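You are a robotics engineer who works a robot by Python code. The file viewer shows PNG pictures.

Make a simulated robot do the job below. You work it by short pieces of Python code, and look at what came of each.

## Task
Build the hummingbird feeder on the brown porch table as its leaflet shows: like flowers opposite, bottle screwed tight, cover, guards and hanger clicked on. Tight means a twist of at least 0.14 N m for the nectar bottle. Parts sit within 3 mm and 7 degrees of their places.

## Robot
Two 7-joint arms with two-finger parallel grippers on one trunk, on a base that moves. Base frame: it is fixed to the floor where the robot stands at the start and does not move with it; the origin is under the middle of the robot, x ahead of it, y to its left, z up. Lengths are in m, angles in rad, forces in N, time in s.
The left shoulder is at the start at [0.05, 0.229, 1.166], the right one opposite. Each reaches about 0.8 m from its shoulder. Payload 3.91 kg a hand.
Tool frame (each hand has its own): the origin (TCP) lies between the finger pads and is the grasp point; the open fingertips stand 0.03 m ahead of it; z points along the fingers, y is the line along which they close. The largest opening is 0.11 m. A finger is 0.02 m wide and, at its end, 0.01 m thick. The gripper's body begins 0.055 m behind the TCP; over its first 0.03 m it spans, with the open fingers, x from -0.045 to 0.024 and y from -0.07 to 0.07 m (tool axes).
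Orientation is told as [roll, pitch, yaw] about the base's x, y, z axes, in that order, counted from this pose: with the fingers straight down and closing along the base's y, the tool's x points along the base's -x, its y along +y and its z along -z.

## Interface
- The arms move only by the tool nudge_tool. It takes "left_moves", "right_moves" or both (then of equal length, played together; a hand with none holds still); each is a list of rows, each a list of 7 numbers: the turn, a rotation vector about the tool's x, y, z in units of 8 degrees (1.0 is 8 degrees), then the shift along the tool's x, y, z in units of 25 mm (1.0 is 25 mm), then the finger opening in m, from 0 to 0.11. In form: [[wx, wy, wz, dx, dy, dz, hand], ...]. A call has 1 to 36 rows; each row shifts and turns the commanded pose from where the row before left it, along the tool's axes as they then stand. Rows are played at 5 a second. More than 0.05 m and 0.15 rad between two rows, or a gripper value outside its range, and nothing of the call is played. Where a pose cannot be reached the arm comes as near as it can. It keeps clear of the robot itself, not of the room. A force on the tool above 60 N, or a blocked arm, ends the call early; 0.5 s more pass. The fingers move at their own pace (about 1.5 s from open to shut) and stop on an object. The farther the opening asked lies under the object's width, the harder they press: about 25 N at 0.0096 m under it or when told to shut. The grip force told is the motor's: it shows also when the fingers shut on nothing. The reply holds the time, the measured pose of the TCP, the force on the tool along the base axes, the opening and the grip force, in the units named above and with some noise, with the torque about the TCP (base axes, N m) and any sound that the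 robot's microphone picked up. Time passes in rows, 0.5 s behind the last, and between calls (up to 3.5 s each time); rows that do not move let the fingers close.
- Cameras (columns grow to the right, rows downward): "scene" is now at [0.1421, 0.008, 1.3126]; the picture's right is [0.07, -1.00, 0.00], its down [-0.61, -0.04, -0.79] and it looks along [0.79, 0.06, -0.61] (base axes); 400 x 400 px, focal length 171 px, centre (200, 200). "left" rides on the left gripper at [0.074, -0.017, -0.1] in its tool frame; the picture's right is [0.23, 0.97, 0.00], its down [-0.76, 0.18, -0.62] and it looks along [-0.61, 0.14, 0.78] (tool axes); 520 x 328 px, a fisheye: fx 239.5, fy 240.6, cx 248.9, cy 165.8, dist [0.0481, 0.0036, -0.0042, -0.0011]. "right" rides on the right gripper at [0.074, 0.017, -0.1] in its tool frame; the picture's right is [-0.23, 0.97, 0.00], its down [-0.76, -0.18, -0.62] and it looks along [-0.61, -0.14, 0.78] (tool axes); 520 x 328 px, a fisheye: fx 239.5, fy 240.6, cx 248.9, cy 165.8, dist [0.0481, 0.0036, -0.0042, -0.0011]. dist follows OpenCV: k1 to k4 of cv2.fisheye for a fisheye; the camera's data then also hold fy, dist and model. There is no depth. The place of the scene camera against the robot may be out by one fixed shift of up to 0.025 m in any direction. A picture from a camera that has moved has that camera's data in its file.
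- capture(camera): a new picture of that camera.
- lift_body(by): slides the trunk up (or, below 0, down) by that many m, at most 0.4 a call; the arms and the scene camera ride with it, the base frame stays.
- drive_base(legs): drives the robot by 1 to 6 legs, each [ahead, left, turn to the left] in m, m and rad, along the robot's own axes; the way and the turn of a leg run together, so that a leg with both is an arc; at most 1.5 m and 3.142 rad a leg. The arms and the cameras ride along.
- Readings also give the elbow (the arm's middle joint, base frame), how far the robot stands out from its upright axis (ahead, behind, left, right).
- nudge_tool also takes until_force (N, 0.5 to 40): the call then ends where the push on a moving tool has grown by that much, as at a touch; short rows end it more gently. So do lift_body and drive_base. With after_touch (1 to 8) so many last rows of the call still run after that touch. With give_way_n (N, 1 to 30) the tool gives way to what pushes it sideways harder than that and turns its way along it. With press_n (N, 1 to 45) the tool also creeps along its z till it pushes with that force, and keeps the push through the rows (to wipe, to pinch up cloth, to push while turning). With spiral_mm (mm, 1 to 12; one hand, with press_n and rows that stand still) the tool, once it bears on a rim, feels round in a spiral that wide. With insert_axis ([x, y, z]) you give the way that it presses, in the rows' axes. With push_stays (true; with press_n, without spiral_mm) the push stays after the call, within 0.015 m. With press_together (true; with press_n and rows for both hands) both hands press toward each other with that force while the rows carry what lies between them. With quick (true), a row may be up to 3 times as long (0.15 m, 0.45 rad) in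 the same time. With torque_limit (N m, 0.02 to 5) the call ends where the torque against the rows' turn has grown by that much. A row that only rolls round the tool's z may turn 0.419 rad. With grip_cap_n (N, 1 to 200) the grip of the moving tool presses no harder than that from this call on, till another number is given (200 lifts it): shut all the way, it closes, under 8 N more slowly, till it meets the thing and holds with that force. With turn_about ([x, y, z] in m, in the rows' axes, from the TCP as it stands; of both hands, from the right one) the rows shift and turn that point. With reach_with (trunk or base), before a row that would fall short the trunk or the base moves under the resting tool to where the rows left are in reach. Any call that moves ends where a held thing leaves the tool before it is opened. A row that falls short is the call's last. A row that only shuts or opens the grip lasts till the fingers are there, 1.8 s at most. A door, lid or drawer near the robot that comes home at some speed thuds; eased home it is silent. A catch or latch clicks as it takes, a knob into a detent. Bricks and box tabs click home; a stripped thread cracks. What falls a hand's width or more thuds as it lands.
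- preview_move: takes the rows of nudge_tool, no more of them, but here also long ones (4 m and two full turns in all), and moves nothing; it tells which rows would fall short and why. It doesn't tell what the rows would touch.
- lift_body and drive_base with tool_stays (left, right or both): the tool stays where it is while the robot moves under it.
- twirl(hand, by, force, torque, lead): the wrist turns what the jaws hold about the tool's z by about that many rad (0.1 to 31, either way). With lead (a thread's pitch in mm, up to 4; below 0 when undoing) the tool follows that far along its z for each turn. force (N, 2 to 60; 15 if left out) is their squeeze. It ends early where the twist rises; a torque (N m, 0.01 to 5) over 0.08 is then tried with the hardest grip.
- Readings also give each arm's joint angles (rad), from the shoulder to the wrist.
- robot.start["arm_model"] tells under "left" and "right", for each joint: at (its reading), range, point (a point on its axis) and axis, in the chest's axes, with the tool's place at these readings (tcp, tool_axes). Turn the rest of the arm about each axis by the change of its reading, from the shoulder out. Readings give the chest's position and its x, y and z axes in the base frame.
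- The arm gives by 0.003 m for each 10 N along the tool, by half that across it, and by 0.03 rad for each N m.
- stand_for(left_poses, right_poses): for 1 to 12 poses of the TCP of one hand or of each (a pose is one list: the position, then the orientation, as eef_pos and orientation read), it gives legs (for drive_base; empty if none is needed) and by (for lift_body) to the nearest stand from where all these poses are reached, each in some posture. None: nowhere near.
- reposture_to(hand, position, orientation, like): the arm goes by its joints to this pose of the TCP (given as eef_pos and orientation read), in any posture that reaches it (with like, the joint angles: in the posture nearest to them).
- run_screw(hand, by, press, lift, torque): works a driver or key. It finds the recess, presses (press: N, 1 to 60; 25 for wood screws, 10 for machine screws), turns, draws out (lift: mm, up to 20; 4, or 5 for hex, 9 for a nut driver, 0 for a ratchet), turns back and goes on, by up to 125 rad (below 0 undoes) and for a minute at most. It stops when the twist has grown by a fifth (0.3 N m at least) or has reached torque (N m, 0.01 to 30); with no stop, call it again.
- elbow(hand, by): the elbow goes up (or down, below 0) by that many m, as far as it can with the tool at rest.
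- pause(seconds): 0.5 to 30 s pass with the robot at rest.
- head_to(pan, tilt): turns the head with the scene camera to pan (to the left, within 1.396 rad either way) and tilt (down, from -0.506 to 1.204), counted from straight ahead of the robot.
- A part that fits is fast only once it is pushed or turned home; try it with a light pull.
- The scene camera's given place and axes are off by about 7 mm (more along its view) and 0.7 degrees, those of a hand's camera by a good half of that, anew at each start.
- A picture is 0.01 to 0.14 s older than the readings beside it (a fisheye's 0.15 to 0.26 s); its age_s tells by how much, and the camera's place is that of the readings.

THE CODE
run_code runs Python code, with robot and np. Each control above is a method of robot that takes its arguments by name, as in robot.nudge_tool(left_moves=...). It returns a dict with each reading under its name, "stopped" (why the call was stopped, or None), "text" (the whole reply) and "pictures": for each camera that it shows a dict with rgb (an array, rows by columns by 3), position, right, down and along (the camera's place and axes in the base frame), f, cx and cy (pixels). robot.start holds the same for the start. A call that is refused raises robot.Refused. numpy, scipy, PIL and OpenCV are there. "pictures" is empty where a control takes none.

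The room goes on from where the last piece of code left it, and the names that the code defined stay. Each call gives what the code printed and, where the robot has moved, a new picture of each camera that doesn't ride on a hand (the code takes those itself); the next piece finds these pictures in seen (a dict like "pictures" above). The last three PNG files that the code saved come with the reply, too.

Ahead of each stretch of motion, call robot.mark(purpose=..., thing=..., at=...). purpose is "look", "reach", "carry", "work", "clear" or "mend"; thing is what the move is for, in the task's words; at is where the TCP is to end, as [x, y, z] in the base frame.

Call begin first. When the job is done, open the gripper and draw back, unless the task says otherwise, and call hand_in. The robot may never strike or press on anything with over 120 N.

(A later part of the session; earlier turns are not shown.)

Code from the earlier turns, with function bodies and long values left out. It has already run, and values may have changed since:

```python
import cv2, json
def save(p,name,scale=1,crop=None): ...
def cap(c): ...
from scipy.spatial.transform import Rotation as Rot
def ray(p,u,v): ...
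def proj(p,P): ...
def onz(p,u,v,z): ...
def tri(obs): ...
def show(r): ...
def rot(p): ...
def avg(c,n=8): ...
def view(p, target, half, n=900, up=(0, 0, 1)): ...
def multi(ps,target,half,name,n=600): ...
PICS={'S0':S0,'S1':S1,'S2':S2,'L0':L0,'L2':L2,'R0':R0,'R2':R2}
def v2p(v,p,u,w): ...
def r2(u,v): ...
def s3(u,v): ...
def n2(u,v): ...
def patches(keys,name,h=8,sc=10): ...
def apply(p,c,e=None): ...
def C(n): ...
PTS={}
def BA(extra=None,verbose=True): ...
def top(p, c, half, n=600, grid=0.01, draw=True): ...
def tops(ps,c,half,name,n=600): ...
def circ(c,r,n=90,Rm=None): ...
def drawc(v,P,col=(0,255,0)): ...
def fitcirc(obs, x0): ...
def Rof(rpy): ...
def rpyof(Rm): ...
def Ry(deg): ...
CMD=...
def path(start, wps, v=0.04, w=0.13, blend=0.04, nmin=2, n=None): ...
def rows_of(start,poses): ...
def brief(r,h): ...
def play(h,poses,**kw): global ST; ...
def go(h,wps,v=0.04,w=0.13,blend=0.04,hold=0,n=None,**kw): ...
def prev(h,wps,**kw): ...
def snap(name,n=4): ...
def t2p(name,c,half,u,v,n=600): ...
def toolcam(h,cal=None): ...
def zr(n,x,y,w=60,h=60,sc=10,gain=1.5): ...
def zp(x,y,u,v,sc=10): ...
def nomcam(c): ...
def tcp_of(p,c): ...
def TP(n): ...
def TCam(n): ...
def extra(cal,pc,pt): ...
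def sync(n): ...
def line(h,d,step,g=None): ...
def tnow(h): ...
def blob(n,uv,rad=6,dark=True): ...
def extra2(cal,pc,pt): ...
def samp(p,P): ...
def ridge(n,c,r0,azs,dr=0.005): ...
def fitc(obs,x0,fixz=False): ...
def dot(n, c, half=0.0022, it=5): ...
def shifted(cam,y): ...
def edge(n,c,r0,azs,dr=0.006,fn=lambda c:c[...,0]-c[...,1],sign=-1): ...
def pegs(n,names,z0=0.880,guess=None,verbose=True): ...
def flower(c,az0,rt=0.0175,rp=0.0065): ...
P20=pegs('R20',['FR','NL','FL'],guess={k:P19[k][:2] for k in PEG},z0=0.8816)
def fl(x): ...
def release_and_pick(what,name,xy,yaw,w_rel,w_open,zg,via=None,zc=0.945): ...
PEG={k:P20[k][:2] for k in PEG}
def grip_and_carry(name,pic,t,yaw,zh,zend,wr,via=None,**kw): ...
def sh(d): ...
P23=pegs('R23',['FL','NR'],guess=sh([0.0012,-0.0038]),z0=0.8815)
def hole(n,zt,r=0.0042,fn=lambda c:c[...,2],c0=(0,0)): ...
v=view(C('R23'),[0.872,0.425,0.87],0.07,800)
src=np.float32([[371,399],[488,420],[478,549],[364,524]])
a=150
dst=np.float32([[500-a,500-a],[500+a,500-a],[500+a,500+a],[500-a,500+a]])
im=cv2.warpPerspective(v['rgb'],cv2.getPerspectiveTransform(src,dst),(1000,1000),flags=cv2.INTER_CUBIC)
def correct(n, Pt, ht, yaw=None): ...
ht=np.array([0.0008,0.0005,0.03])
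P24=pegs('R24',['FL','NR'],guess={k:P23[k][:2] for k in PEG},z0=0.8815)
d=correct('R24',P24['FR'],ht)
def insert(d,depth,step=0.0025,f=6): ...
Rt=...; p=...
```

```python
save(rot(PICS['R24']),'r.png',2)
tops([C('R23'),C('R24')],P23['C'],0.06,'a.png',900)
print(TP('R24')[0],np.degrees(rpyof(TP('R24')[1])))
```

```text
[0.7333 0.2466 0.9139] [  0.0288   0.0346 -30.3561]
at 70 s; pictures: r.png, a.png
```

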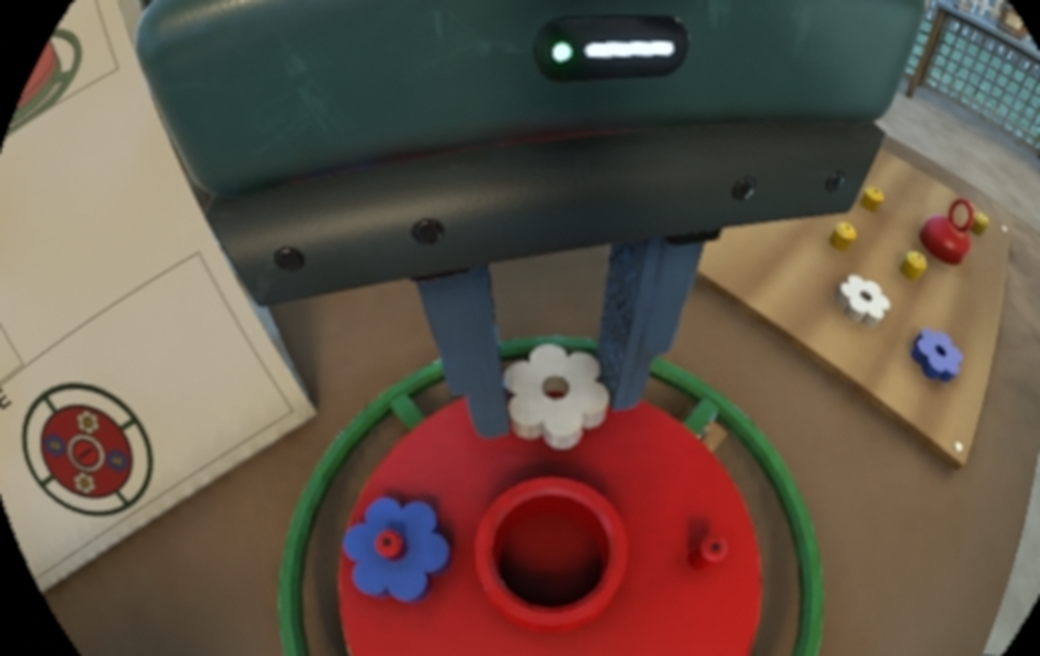

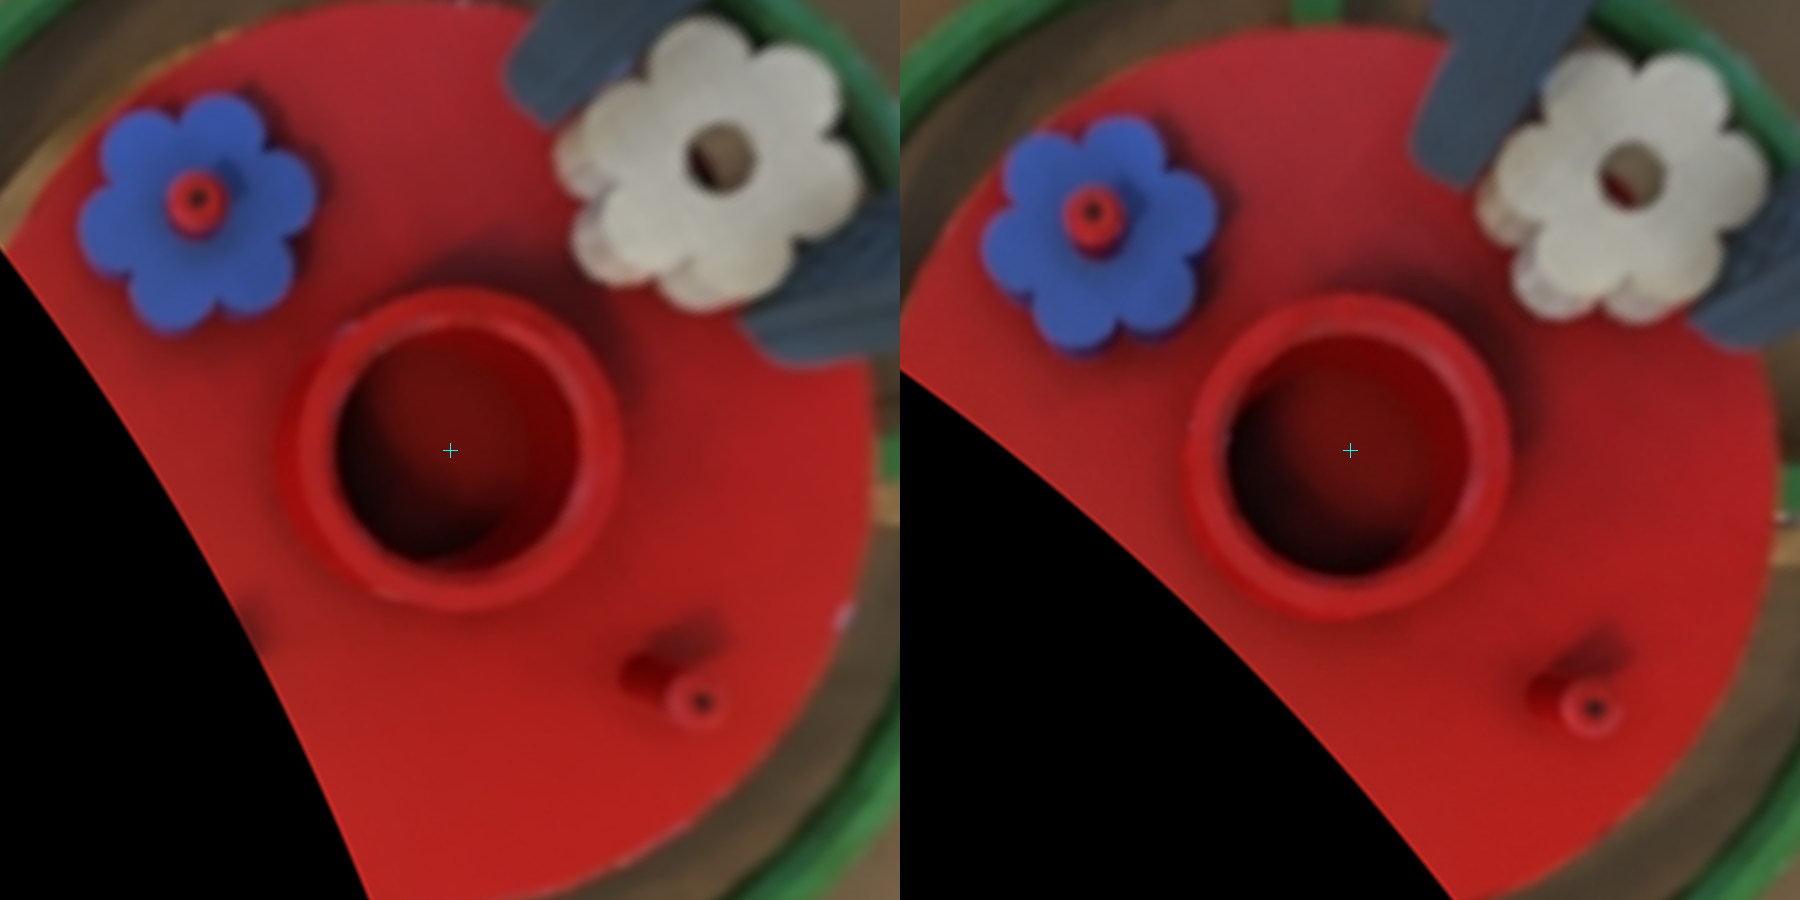

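```python
def finddot(n,c,search=0.006,ch=0):
    half=search+0.003;N=int(2*half/0.0001);im=top(C(n),c,half,N,draw=False).astype(np.float32)
    g=im[...,0]-0.5*im[...,2]
    U,V=np.meshgrid(np.arange(-28,29),np.arange(-28,29));rr=np.hypot(U,V)*0.1
    k=((rr>1.8)&(rr<2.8)).astype(np.float32);k/=k.sum();k2=(rr<0.9).astype(np.float32);k-=k2/k2.sum()
    s=cv2.filter2D(g,-1,k)[30:-30,30:-30];v,u=np.unravel_index(s.argmax(),s.shape)
    return np.array([c[0]-(v+30-N/2)*0.0001,c[1]-(u+30-N/2)*0.0001,c[2]])
def pegs(n,names,z0=0.8815,guess=None,verbose=True):
    g=guess or PEG;cam=C(n);o=cam['position']
    X={k:dot(n,finddot(n,[*g[k][:2],z0]),0.0022) for k in names}
    U={'FL':1+1j,'FR':1-1j,'NL':-1+1j,'NR':-1-1j}
    Am=np.array([[1,U[k]/2**.5] for k in names]);b=np.array([X[k][0]+1j*X[k][1] for k in names])
    s=np.linalg.lstsq(Am,b,rcond=None)[0] if len(names)>1 else np.array([b[0]-Am[0,1]*0.0475,0.0475])
    sc=0.0475/abs(s[1]);out={}
    for k in list(U)+['C']:
        w=s[0]+s[1]*U.get(k,0)/2**.5;out[k]=o+(np.array([w.real,w.imag,z0])-o)*sc
    if verbose: print(n,'centre',out['C'],'rot',np.degrees(np.angle(s[1])).round(2),'res',np.abs(Am@s-b).round(5))
    return out
P24=pegs('R24',['FL','NR'],guess=P23)
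d=correct('R24',P24['FR'],ht)
if np.linalg.norm(d)<0.0025:
    r=insert(d,0.026)
    snap('R25');snap('L25')
    p,Rt=TP('R25');print(p)
    P25=pegs('R25',['FL','NR'],guess=P24);print(Rt.T@(P25['FR']-p))
    multi([C('R25'),C('L25')],P25['FR']-[0,0,0.006],0.045,'b.png',800)
```

```text
R24 centre [0.6991 0.2815 0.8805] rot 0.3 res [0. 0.]
correction [-0.      0.0006  0.    ] target in tool [0.0011 0.001  0.0334]
right t 72.2 pos [0.7332 0.2473 0.8974] cmd [0.7332 0.2473 0.8974] rpy [  0.11   0.   -30.31] F [-0.1, 0.6, 1.5] T [-0.01, 0.03, -0.04] w 0.0323 gf 25.1 stopped stopped in row 10 (right hand): the force on the tool changed by as much as was asked; the commanded pose now lies on the row's line, as far along as the tool got
   > right joints allow a turn about the tool's z of: [4.538, -1.571]
   > stopped in row 10 (right hand): the force on the tool changed by as much as was asked; the commanded pose now lies on the row's line, as far along as the tool got
[0.7321 0.2473 0.8974]
R25 centre [0.6984 0.2818 0.8813] rot -0.13 res [0. 0.]
[0.0005 0.0006 0.016 ]
at 72 s; pictures: scene, b.png
```

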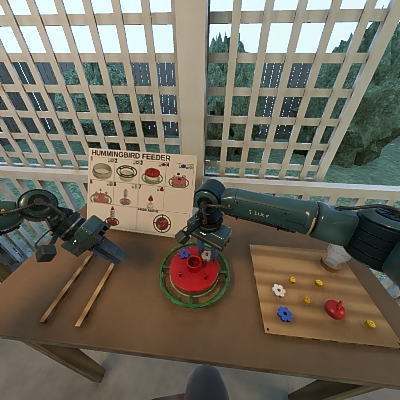

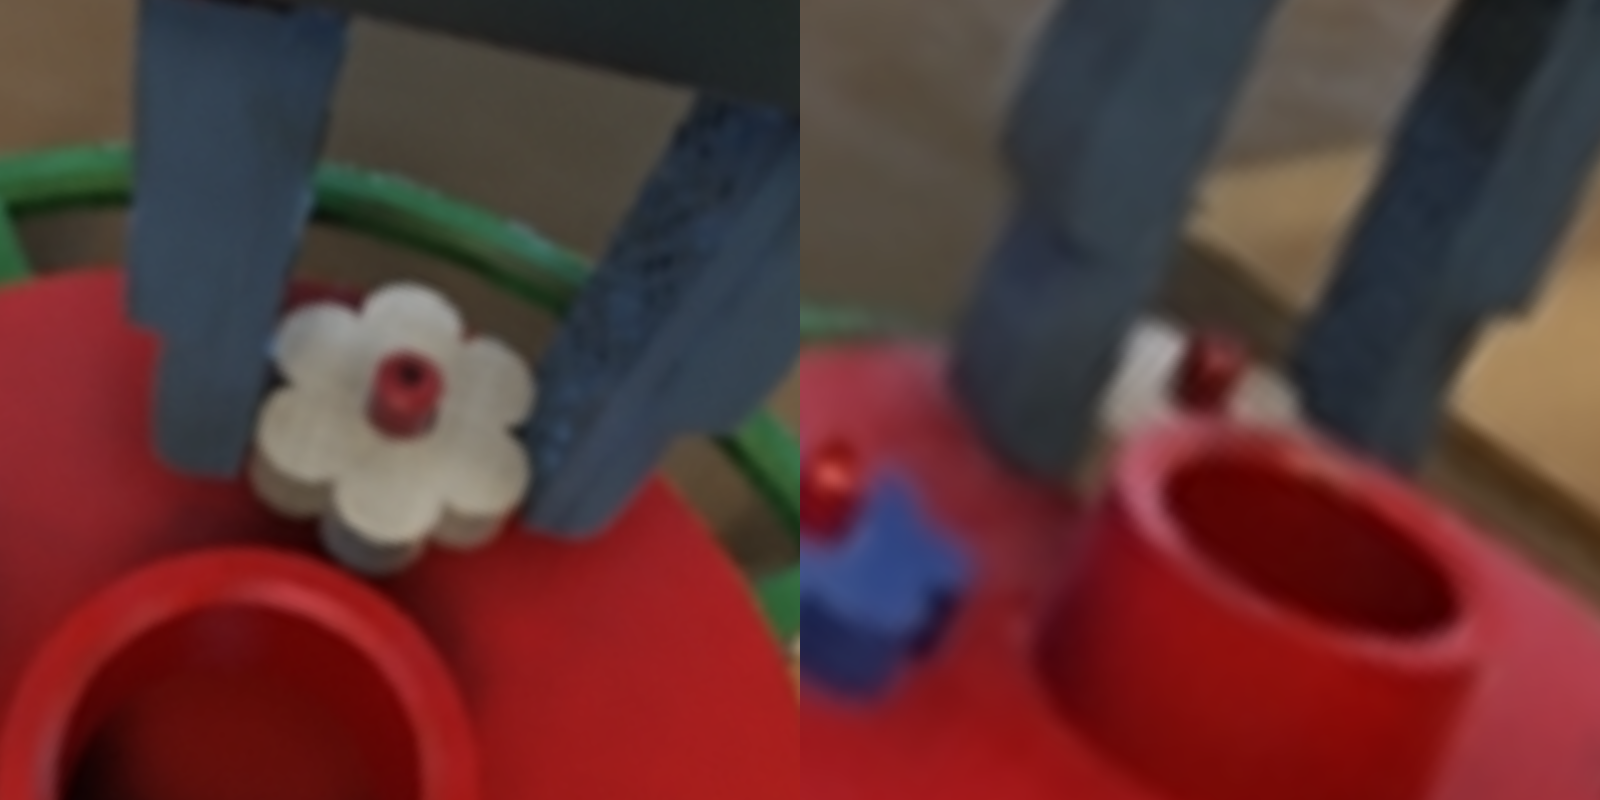

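```python
p,Rm,g=CMD['right'];p=TP('R25')[0];CMD['right'][0]=p
PEG={k:P25[k][:2] for k in PEG}
robot.mark(purpose="clear",thing="white flower",at=fl([p[0],p[1],0.94]))
play('right',[(p,Rm,0.044)]*2)
t=PEG['FL']
robot.mark(purpose="reach",thing="blue flower",at=fl([t[0],t[1],0.899]))
r=go('right',[([p[0],p[1],0.945],None,None),([t[0],t[1],0.945],Ry(-139),None),([t[0],t[1],0.912],None,None)],blend=0.015,w=0.145,hold=2)
snap('R26');save(rot(PICS['R26']),'r.png',2)
P26=pegs('R26',['FL'],guess=P25)
d=correct('R26',P26['FL'],np.array([0.0005,0.0005,0.03]))
tops([C('R26')],P26['FL']-[0,0,0.007],0.025,'a.png')
```

```text
right t 73.0 pos [0.7332 0.2472 0.8973] cmd [0.7321 0.2473 0.8974] rpy [  0.11   0.11 -30.31] F [0.2, 0.7, 0.2] T [0.0, 0.01, -0.04] w 0.0441 gf 0.0 stopped None
   > right joints allow a turn about the tool's z of: [4.538, -1.571]
right t 76.9 pos [0.7334 0.3155 0.9118] cmd [0.7321 0.3153 0.912 ] rpy [   0.      0.17 -138.71] F [-0.3, 0.1, -0.3] T [-0.01, 0.01, 0.0] w 0.0441 gf 0.2 stopped None
   > right joints allow a turn about the tool's z of: [2.618, -3.491]
R26 centre [0.6961 0.2824 0.8815] rot 0.0 res [0.]
correction [-0.0023  0.0001  0.    ] target in tool [-0.0012 -0.0011  0.0311]
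at 77 s; pictures: scene, r.png, a.png
```

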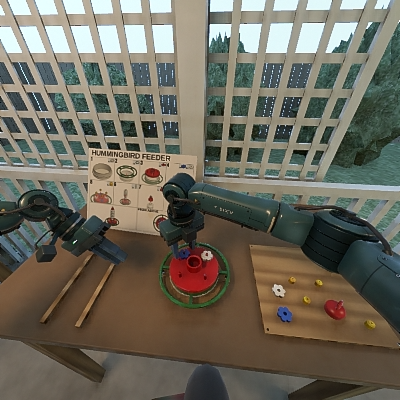

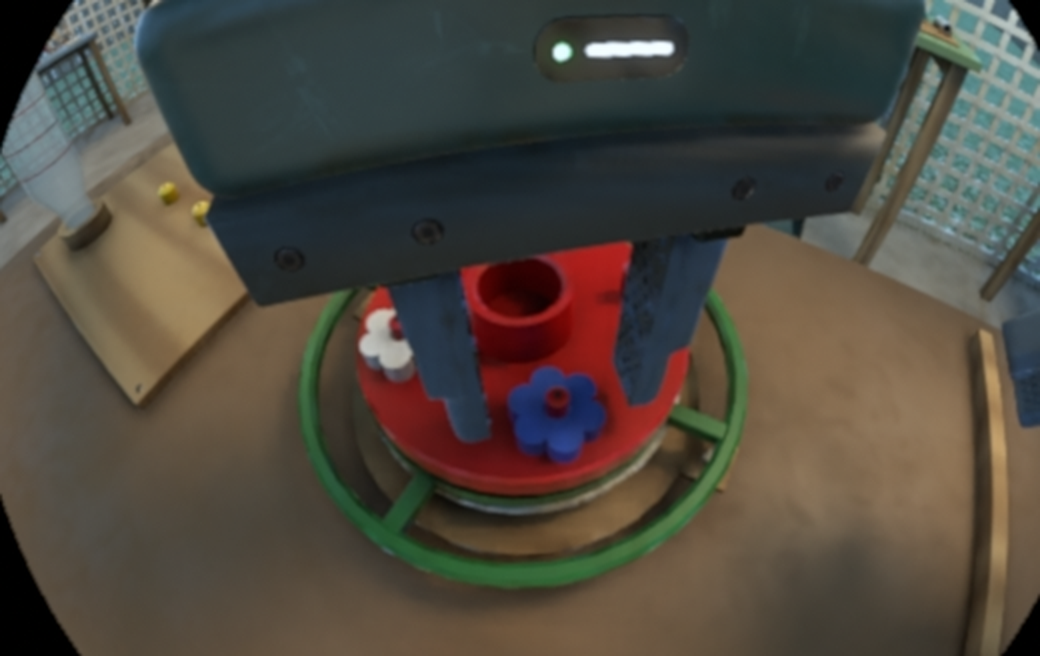

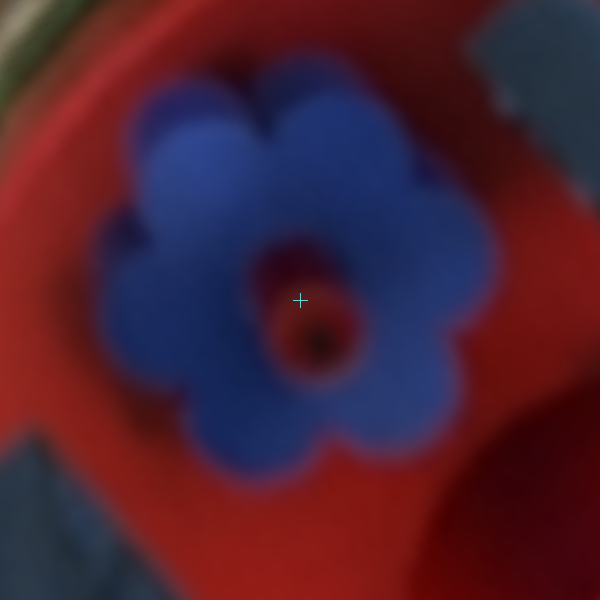

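```python
p,Rm,g=CMD['right'];q=p+d+[0,0,-0.013]
play('right',[(p+d+[0,0,-0.005],Rm,g),(q,Rm,g),(q,Rm,0.029),(q,Rm,0.029)])
robot.mark(purpose="work",thing="blue flower",at=fl(q))
play('right',[(q,Ry(-142),0.029),(q,Ry(-147),0.029),(q,Ry(-150),0.029)])
B=PTS['B2'][:2]+[0.0005,0.0005]
r=release_and_pick('blue flower','blue flower',B,-149,0.044,0.048,0.8605)
ok=grip_and_carry('blue flower','R27',PEG['NR']+[-0.001,0],-150,0.917,0.897,(0.028,0.037))
snap('R28');snap('L28')
save(np.vstack([rot(PICS['R27']),rot(PICS['R28'])]),'r.png',2)
p,Rt=TP('R27');print(p)
p2,Rt2=TP('R28');print(p2)
save(np.hstack([top(C('R27'),[p[0],p[1],0.836],0.03),top(C('R28'),p2+Rt2@[0,0,p[2]-0.836],0.03),top(C('R28'),P25['C'],0.06)]),'a.png')
```

```text
right t 78.4 pos [0.7317 0.3152 0.8974] cmd [0.7298 0.3154 0.899 ] rpy [   0.06    0.17 -138.71] F [0.0, 0.1, 0.1] T [0.02, -0.01, -0.06] w 0.0326 gf 8.5 stopped None
   > right joints allow a turn about the tool's z of: [2.793, -3.491]
right t 79.3 pos [0.7317 0.3151 0.8973] cmd [0.7298 0.3154 0.899 ] rpy [   0.06    0.17 -149.71] F [0.0, -0.2, 0.1] T [0.04, 0.01, 0.0] w 0.0326 gf 8.8 stopped None
   > right joints allow a turn about the tool's z of: [2.618, -3.665]
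right t 80.0 pos [0.7316 0.3152 0.8972] cmd [0.7298 0.3154 0.899 ] rpy [   0.06    0.06 -149.83] F [0.5, 0.3, 0.3] T [0.0, -0.03, 0.0] w 0.0439 gf 0.0 stopped None
   > right joints allow a turn about the tool's z of: [2.618, -3.665]
right t 82.9 pos [0.6144 0.0478 0.8621] cmd [0.6105 0.0486 0.8605] rpy [   0.06   -0.17 -148.8 ] F [0.8, 0.2, 0.6] T [0.0, 0.0, 0.0] w 0.0463 gf 0.0 stopped None
   > right joints allow a turn about the tool's z of: [2.618, -3.665]
right t 84.0 pos [0.6144 0.0479 0.862 ] cmd [0.6105 0.0486 0.8605] rpy [   0.06   -0.17 -148.8 ] F [1.0, 0.4, -0.6] T [0.0, -0.04, 0.02] w 0.0321 gf 24.9 stopped None
   > right joints allow a turn about the tool's z of: [2.618, -3.665]
sync right [0.0005 0.0009 0.0002] [-0.2282  0.1797  0.1545]
right t 86.5 pos [0.6658 0.2467 0.9186] cmd [0.6638 0.2483 0.917 ] rpy [  -0.06    0.34 -149.83] F [0.3, -0.1, 0.0] T [-0.02, -0.02, 0.02] w 0.0321 gf 25.0 stopped None
   > right joints allow a turn about the tool's z of: [2.094, -3.84]
[0.6111 0.0495 0.8607]
[0.6637 0.2478 0.9182]
at 87 s; pictures: scene, r.png, a.png
```

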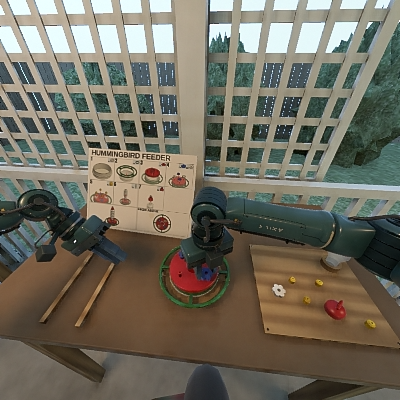

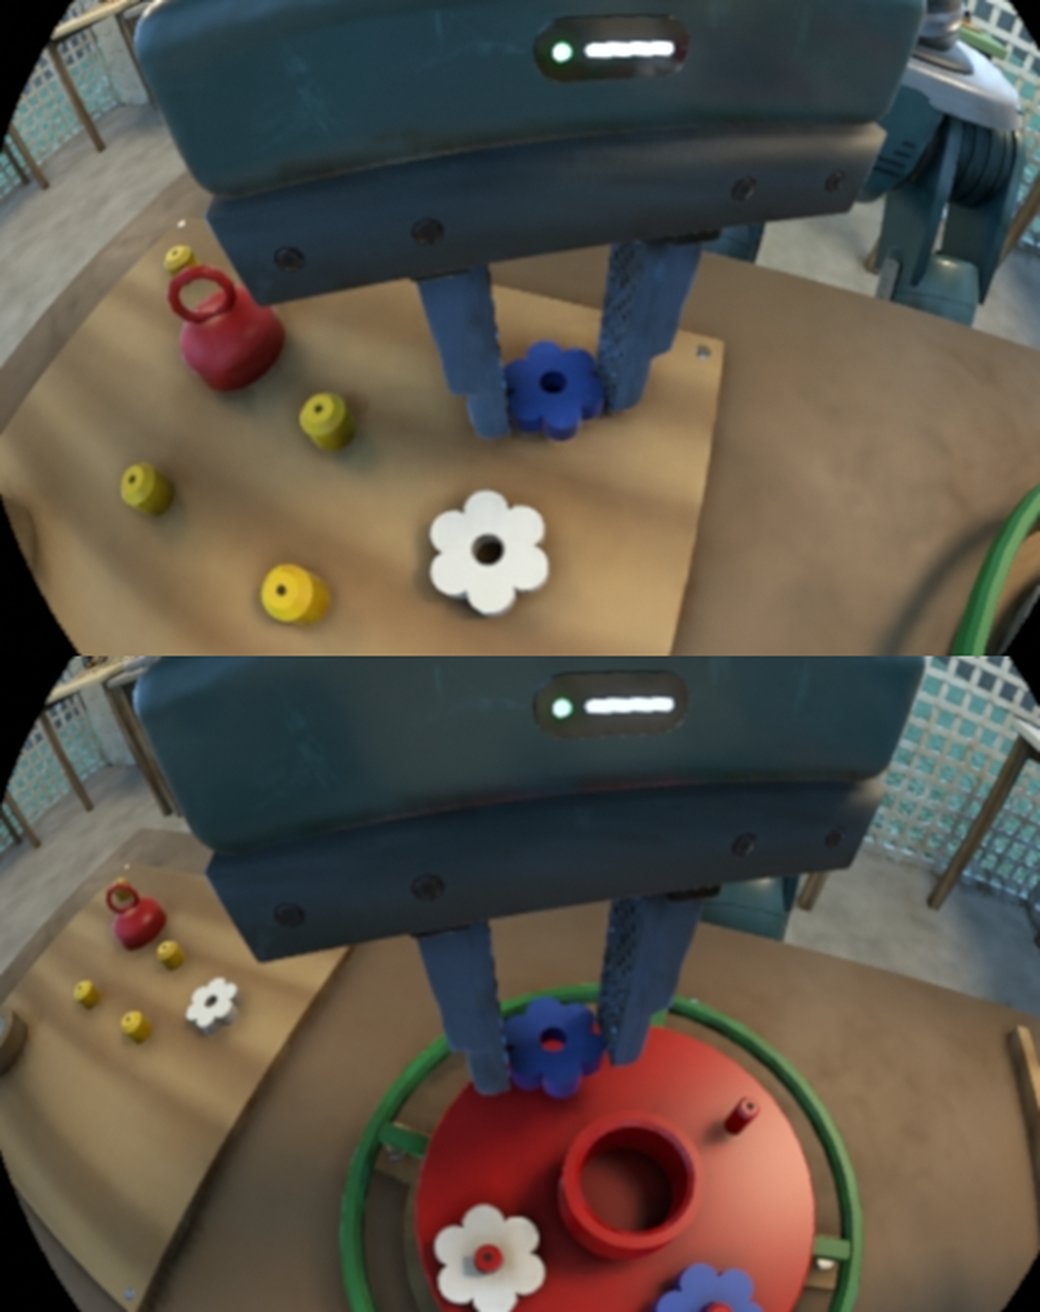

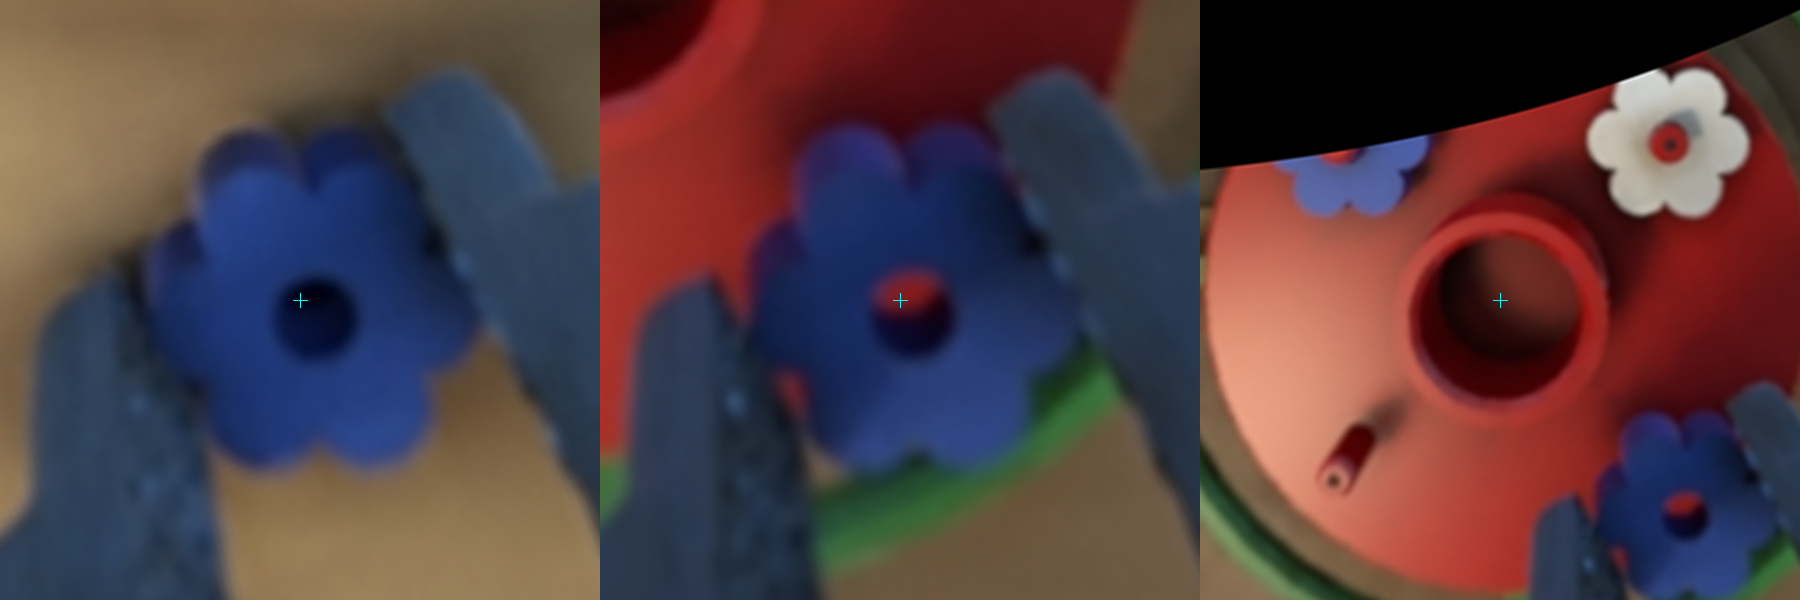

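```python
def boardz(n,items):
    # height of the flower tops as this picture's pose gives it, from the spacing of known marks
    cam=C(n);X=np.array([onz(cam,*uv,PTS[k][2]) for k,uv in items]);Y=np.array([PTS[k] for k,uv in items])
    sc=np.sqrt(((Y-Y.mean(0))[:,:2]**2).sum()/((X-X.mean(0))[:,:2]**2).sum());return cam['position'][2]-(cam['position'][2]-0.8343)*sc
print(TP('R22')[0][2]-boardz('R22',[('W2',blob('R22',r2(910,478),8)),('G1',blob('R22',r2(775,387),3)),('G3',blob('R22',r2(850,306),3))]))
print(TP('R27')[0][2]-boardz('R27',[('W2',blob('R27',r2(488,549),10)),('G1',blob('R27',r2(281,590),4)),('G3',blob('R27',r2(318,409),3))]))
h,rr,e=hole('R27',0.0243,c0=(-0.002,0.0005));print(h,rr,e)
P28=pegs('R28',['FR','NL'],guess=P25)
ht=np.array([h[0]-0.0003,h[1]+0.0002,0.032])
d=correct('R28',P28['NR'],ht)
if np.linalg.norm(d)<0.004:
    r=insert(d,0.028)
    snap('R29');snap('L29')
    p,Rt=TP('R29');print(p)
    P29=pegs('R29',['FR','NL'],guess=P28);print(Rt.T@(P29['NR']-p))
    multi([C('R29'),C('L29')],P29['NR']-[0,0,0.006],0.045,'b.png',800)
```

```text
0.02498462766119125
0.02682321749033101
[-0.0021  0.0003  0.0243] 0.004068891295906549 6.291221410777278e-05
R28 centre [0.696  0.2814 0.8816] rot -0.09 res [0. 0.]
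correction [0.0002 0.0016 0.    ] target in tool [-0.0014 -0.0008  0.0367]
right t 88.1 pos [0.6662 0.2473 0.9137] cmd [0.6662 0.2473 0.9137] rpy [   0.06    0.29 -149.77] F [0.4, -0.3, -0.1] T [0.02, 0.0, 0.02] w 0.0321 gf 25.3 stopped stopped in row 5 (right hand): the force on the tool changed by as much as was asked; the commanded pose now lies on the row's line, as far along as the tool got
   > right joints allow a turn about the tool's z of: [2.094, -3.84]
   > stopped in row 5 (right hand): the force on the tool changed by as much as was asked; the commanded pose now lies on the row's line, as far along as the tool got
[0.664  0.2493 0.9144]
R29 centre [0.6952 0.2809 0.882 ] rot -0.15 res [0. 0.]
[-0.0031  0.0004  0.0324]
at 88 s; pictures: scene, b.png
```

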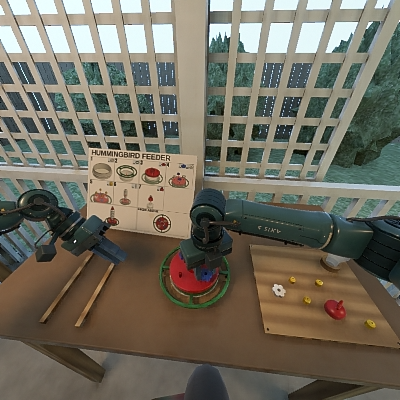

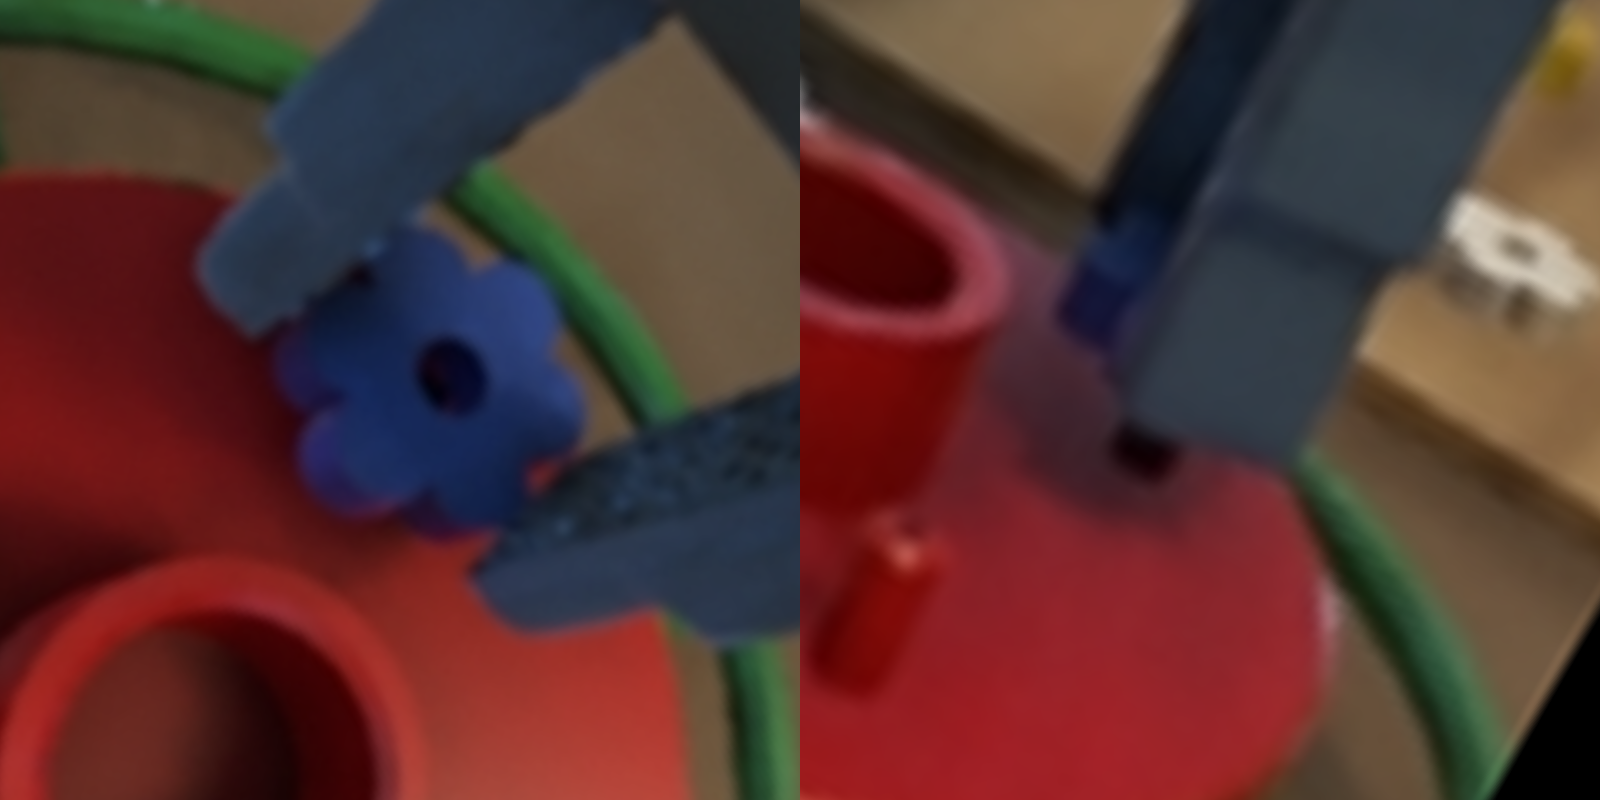

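```python
sync('R29')
d=correct('R29',P29['NR'],np.array([-0.0021,0.0004,0.032]))
r=insert(d,0.024)
snap('R30');snap('L30')
p,Rt=TP('R30');print(p)
P30=pegs('R30',['FR','NL'],guess=P29);print(Rt.T@(P30['NR']-p))
multi([C('R30'),C('L30')],P30['NR']-[0,0,0.006],0.045,'b.png',800);
```

```text
sync right [-0.0022  0.002   0.0007] [-0.0469  0.068   0.0016]
correction [-0.0009 -0.0005  0.    ] target in tool [-0.0031  0.0004  0.0324]
right t 90.5 pos [0.6655 0.2483 0.8998] cmd [0.6655 0.2483 0.8998] rpy [  -0.06    0.34 -149.77] F [0.2, 0.5, 0.7] T [-0.02, -0.01, -0.01] w 0.0321 gf 25.2 stopped stopped in row 10 (right hand): the force on the tool changed by as much as was asked; the commanded pose now lies on the row's line, as far along as the tool got
   > right joints allow a turn about the tool's z of: [2.269, -3.84]
   > stopped in row 10 (right hand): the force on the tool changed by as much as was asked; the commanded pose now lies on the row's line, as far along as the tool got
[0.6632 0.2482 0.9   ]
R30 centre [0.6954 0.2796 0.8824] rot -0.67 res [0. 0.]
[-0.0025  0.0007  0.0176]
at 90 s; pictures: scene, b.png
```

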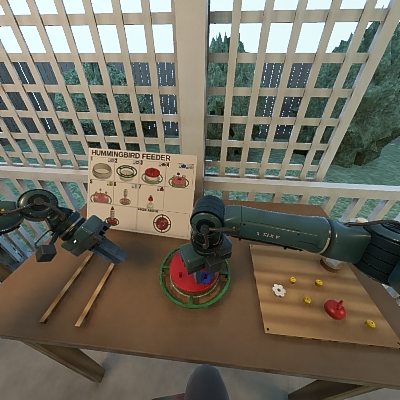

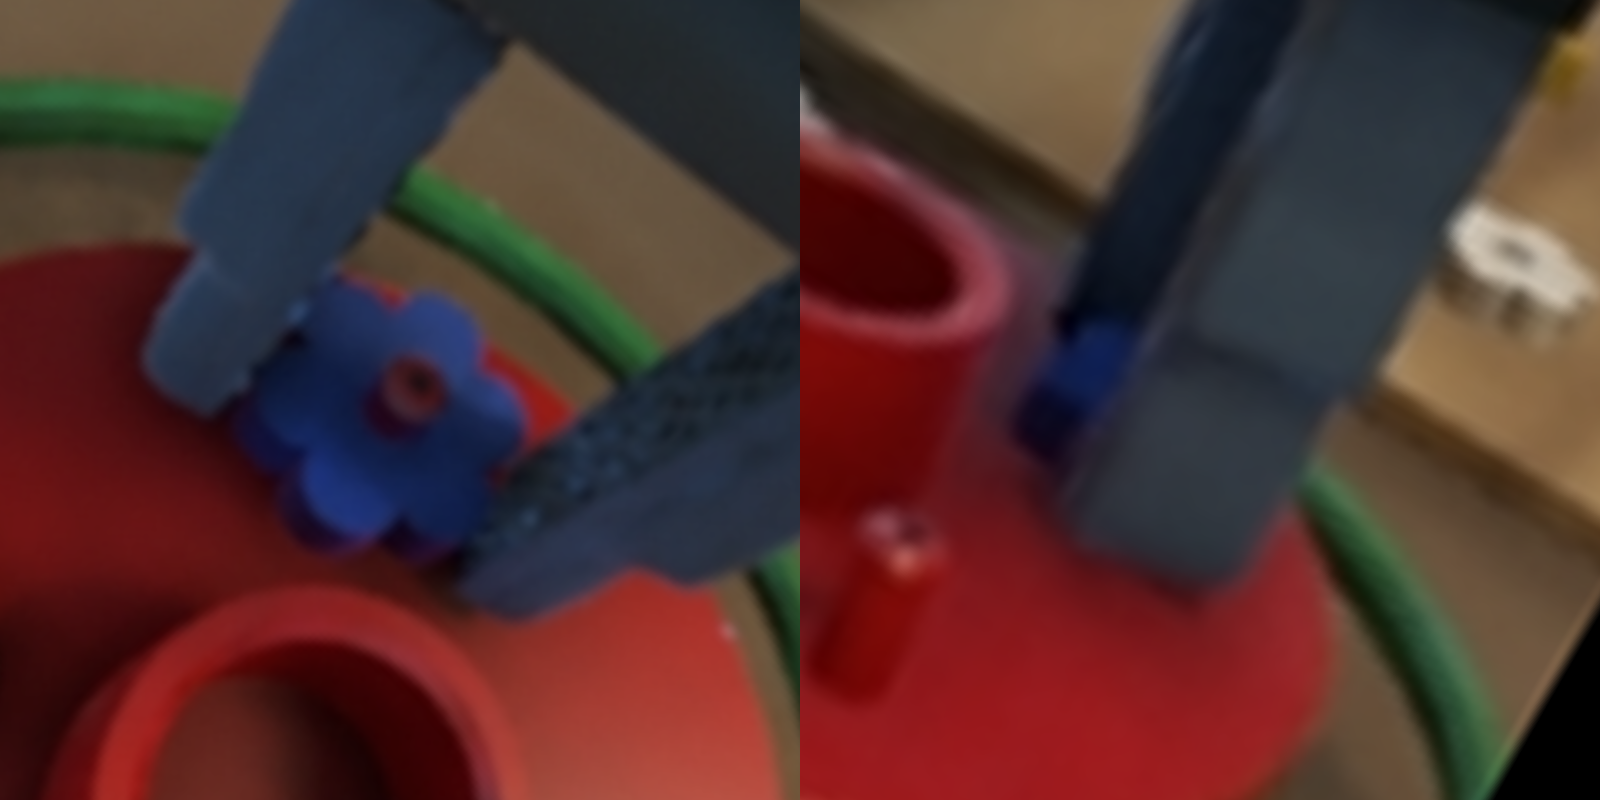

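```python
sync('R30')
W=onz(C('R27'),*blob('R27',r2(488,549),10),0.835)[:2];print(W,PTS['W2'])
W=(W+PTS['W2'][:2])/2
r=release_and_pick('blue flower','white flower',W,-154.5,0.044,0.048,0.8605)
ok=grip_and_carry('white flower','R31',P30['NL'][:2]+[0.001,0],-210,0.917,0.897,(0.028,0.037))
snap('R32');snap('L32')
save(np.vstack([rot(PICS['R31']),rot(PICS['R32'])]),'r.png',2)
p,Rt=TP('R31');print(p)
p2,Rt2=TP('R32');print(p2)
save(np.hstack([top(C('R31'),[p[0],p[1],0.836],0.03),top(C('R32'),p2+Rt2@[0,0,p[2]-0.836],0.03),top(C('R32'),P25['C'],0.06)]),'a.png')
```

```text
sync right [-0.0023 -0.0001  0.0002] [-0.0497 -0.0717 -0.0969]
[0.6644 0.0474] [0.6667 0.0471 0.8344]
right t 91.2 pos [0.6654 0.2482 0.8998] cmd [0.6632 0.2482 0.9   ] rpy [   0.      0.29 -149.89] F [0.3, -1.3, 0.1] T [-0.01, -0.02, 0.02] w 0.0441 gf 0.1 stopped None
   > right joints allow a turn about the tool's z of: [2.269, -3.84]
right t 93.8 pos [0.6659 0.0476 0.8594] cmd [0.6656 0.0472 0.8605] rpy [   0.34   -0.34 -154.35] F [1.1, -0.4, -0.2] T [0.0, -0.05, -0.01] w 0.0471 gf 0.1 stopped None
   > right joints allow a turn about the tool's z of: [2.618, -3.665]
right t 95.0 pos [0.666  0.0475 0.8595] cmd [0.6656 0.0472 0.8605] rpy [   0.34   -0.23 -154.35] F [0.2, 0.0, -1.1] T [-0.01, 0.02, 0.02] w 0.0321 gf 24.8 stopped None
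   > right joints allow a turn about the tool's z of: [2.618, -3.665]
sync right [-0.001   0.0009  0.0006] [-0.3072  0.0353  0.0294]
right t 97.9 pos [0.6675 0.3119 0.9179] cmd [0.6632 0.3136 0.917 ] rpy [ -0.06  -0.06 150.  ] F [0.1, 0.9, 0.0] T [0.01, -0.02, -0.01] w 0.0321 gf 25.3 stopped None
   > right joints allow a turn about the tool's z of: [1.047, -5.061]
[0.6646 0.0481 0.8611]
[0.6653 0.3129 0.9168]
at 98 s; pictures: scene, r.png, a.png
```

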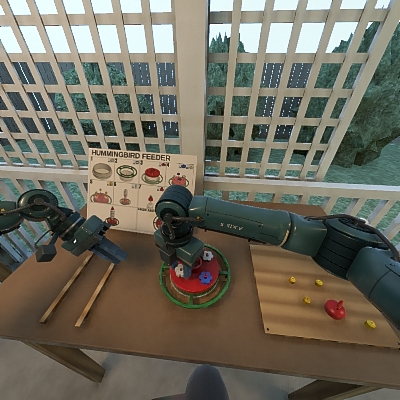

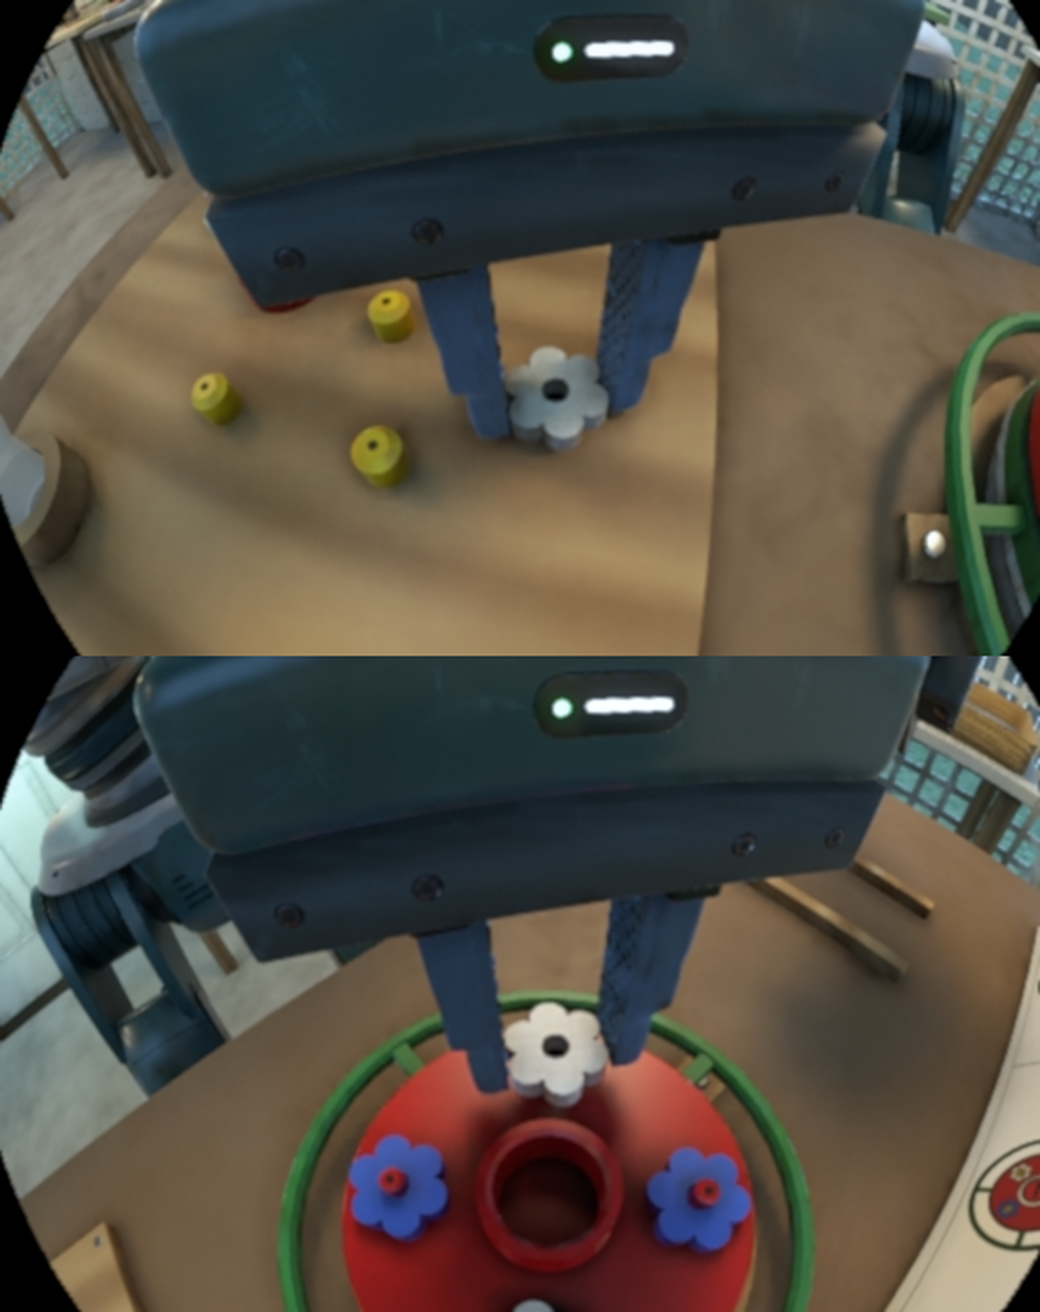

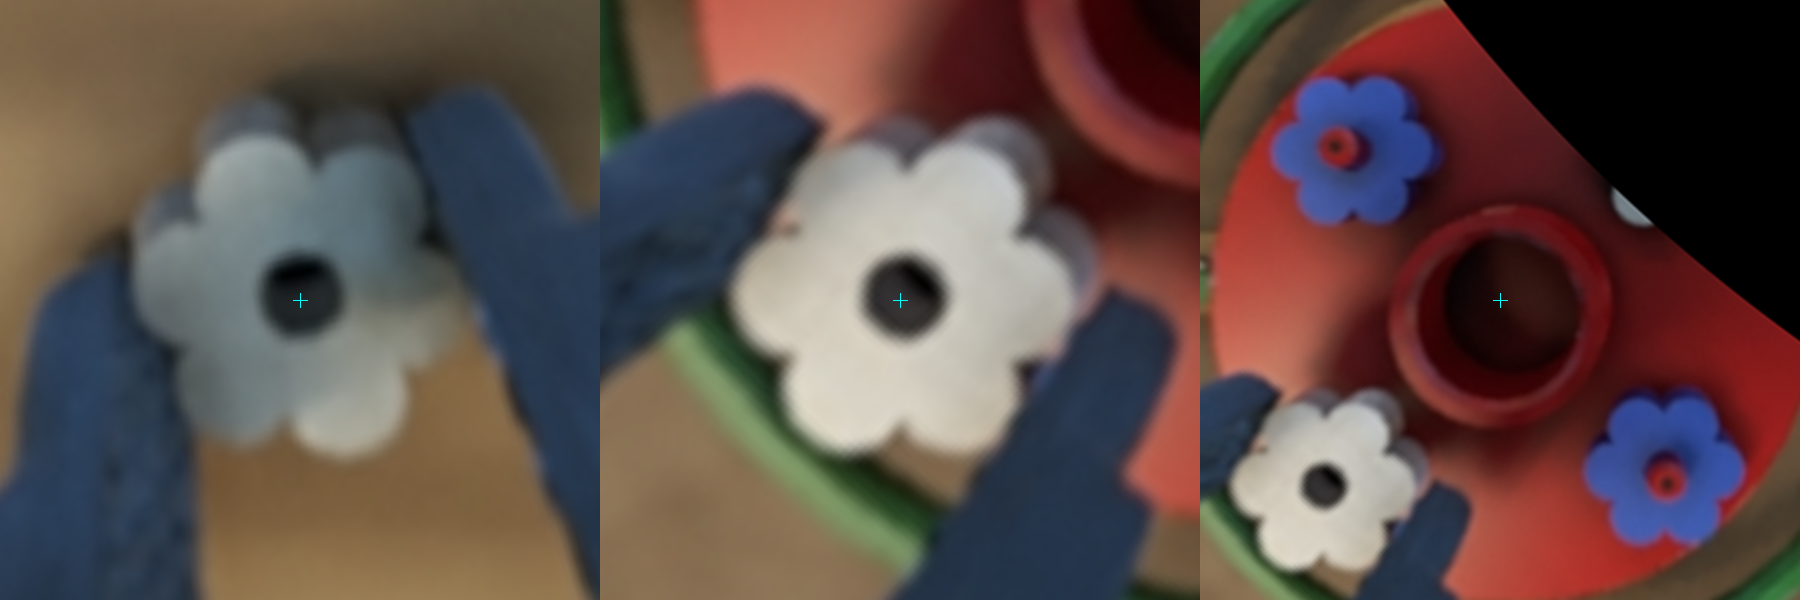

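```python
zt=TP('R31')[0][2]-boardz('R31',[('G2',blob('R31',r2(205,386),3)),('G1',blob('R31',r2(373,445),3)),('G3',blob('R31',r2(386,301),3))])-0.0025;print(zt)
zt=(zt+0.0251)/2
h,rr,e=hole('R32',zt);print(h,rr,e)
P32=pegs('R32',['FL','NR'],guess=P30)
ht=np.array([h[0]-0.0002,h[1]+0.0002,0.032])
d=correct('R32',P32['NL'],ht)
if np.linalg.norm(d)<0.004:
    r=insert(d,0.028)
    snap('R33');snap('L33')
    p,Rt=TP('R33');print(p)
    P33=pegs('R33',['FL','NR'],guess=P32);print(Rt.T@(P33['NL']-p))
    multi([C('R33'),C('L33')],P33['NL']-[0,0,0.006],0.045,'b.png',800)
```

```text
0.024045193753809594
[0.0008 0.0003 0.0246] 0.004057914921217559 5.9194309696263686e-05
R32 centre [0.6954 0.2817 0.8809] rot -0.46 res [0. 0.]
correction [-0.0035  0.0032  0.    ] target in tool [-0.0041 -0.0006  0.0359]
at 98 s; pictures: none, as the robot has not moved
```

```python
p,Rm,g=CMD['right']
r=go('right',[(p+d+[0,0,-0.0015],None,None)],n=2,hold=2)
snap('R33')
P33=pegs('R33',['FL','NR'],guess=P32)
d=correct('R33',P33['NL'],ht)
if np.linalg.norm(d)<0.003:
    r=insert(d,0.025)
    snap('R34');snap('L34')
    p,Rt=TP('R34');print(p)
    P34=pegs('R34',['FL','NR'],guess=P33);print(Rt.T@(P34['NL']-p))
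    multi([C('R34'),C('L34')],P34['NL']-[0,0,0.006],0.045,'b.png',800)
vs=[view(C(n),PTS[k]-[0,0,0.006],0.02,500) for n,k in (('R27','G1'),('R27','G3'),('R22','G1'),('R31','G3'))]
save(np.hstack([v['rgb'] for v in vs]),'a.png')
```

```text
right t 98.8 pos [0.6631 0.3151 0.9153] cmd [0.6597 0.3168 0.9155] rpy [ -0.06  -0.06 150.  ] F [0.2, 0.0, 0.1] T [-0.03, 0.01, 0.02] w 0.0321 gf 24.9 stopped None
   > right joints allow a turn about the tool's z of: [1.047, -5.061]
R33 centre [0.6948 0.2835 0.8816] rot -0.42 res [0. 0.]
correction [-0.0003  0.0013  0.    ] target in tool [-0.0003 -0.0005  0.0343]
right t 100.2 pos [0.663  0.3158 0.9129] cmd [0.663  0.3158 0.9129] rpy [ -0.06  -0.06 150.11] F [-0.3, -0.8, 0.0] T [-0.01, 0.0, 0.01] w 0.0321 gf 25.0 stopped stopped in row 5 (right hand): the force on the tool changed by as much as was asked; the commanded pose now lies on the row's line, as far along as the tool got
   > right joints allow a turn about the tool's z of: [1.047, -5.061]
   > stopped in row 5 (right hand): the force on the tool changed by as much as was asked; the commanded pose now lies on the row's line, as far along as the tool got
[0.6617 0.3175 0.9138]
R34 centre [0.6953 0.2828 0.8822] rot -0.51 res [0. 0.]
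[0.0008 0.0007 0.0316]
at 100 s; pictures: scene, b.png, a.png
```

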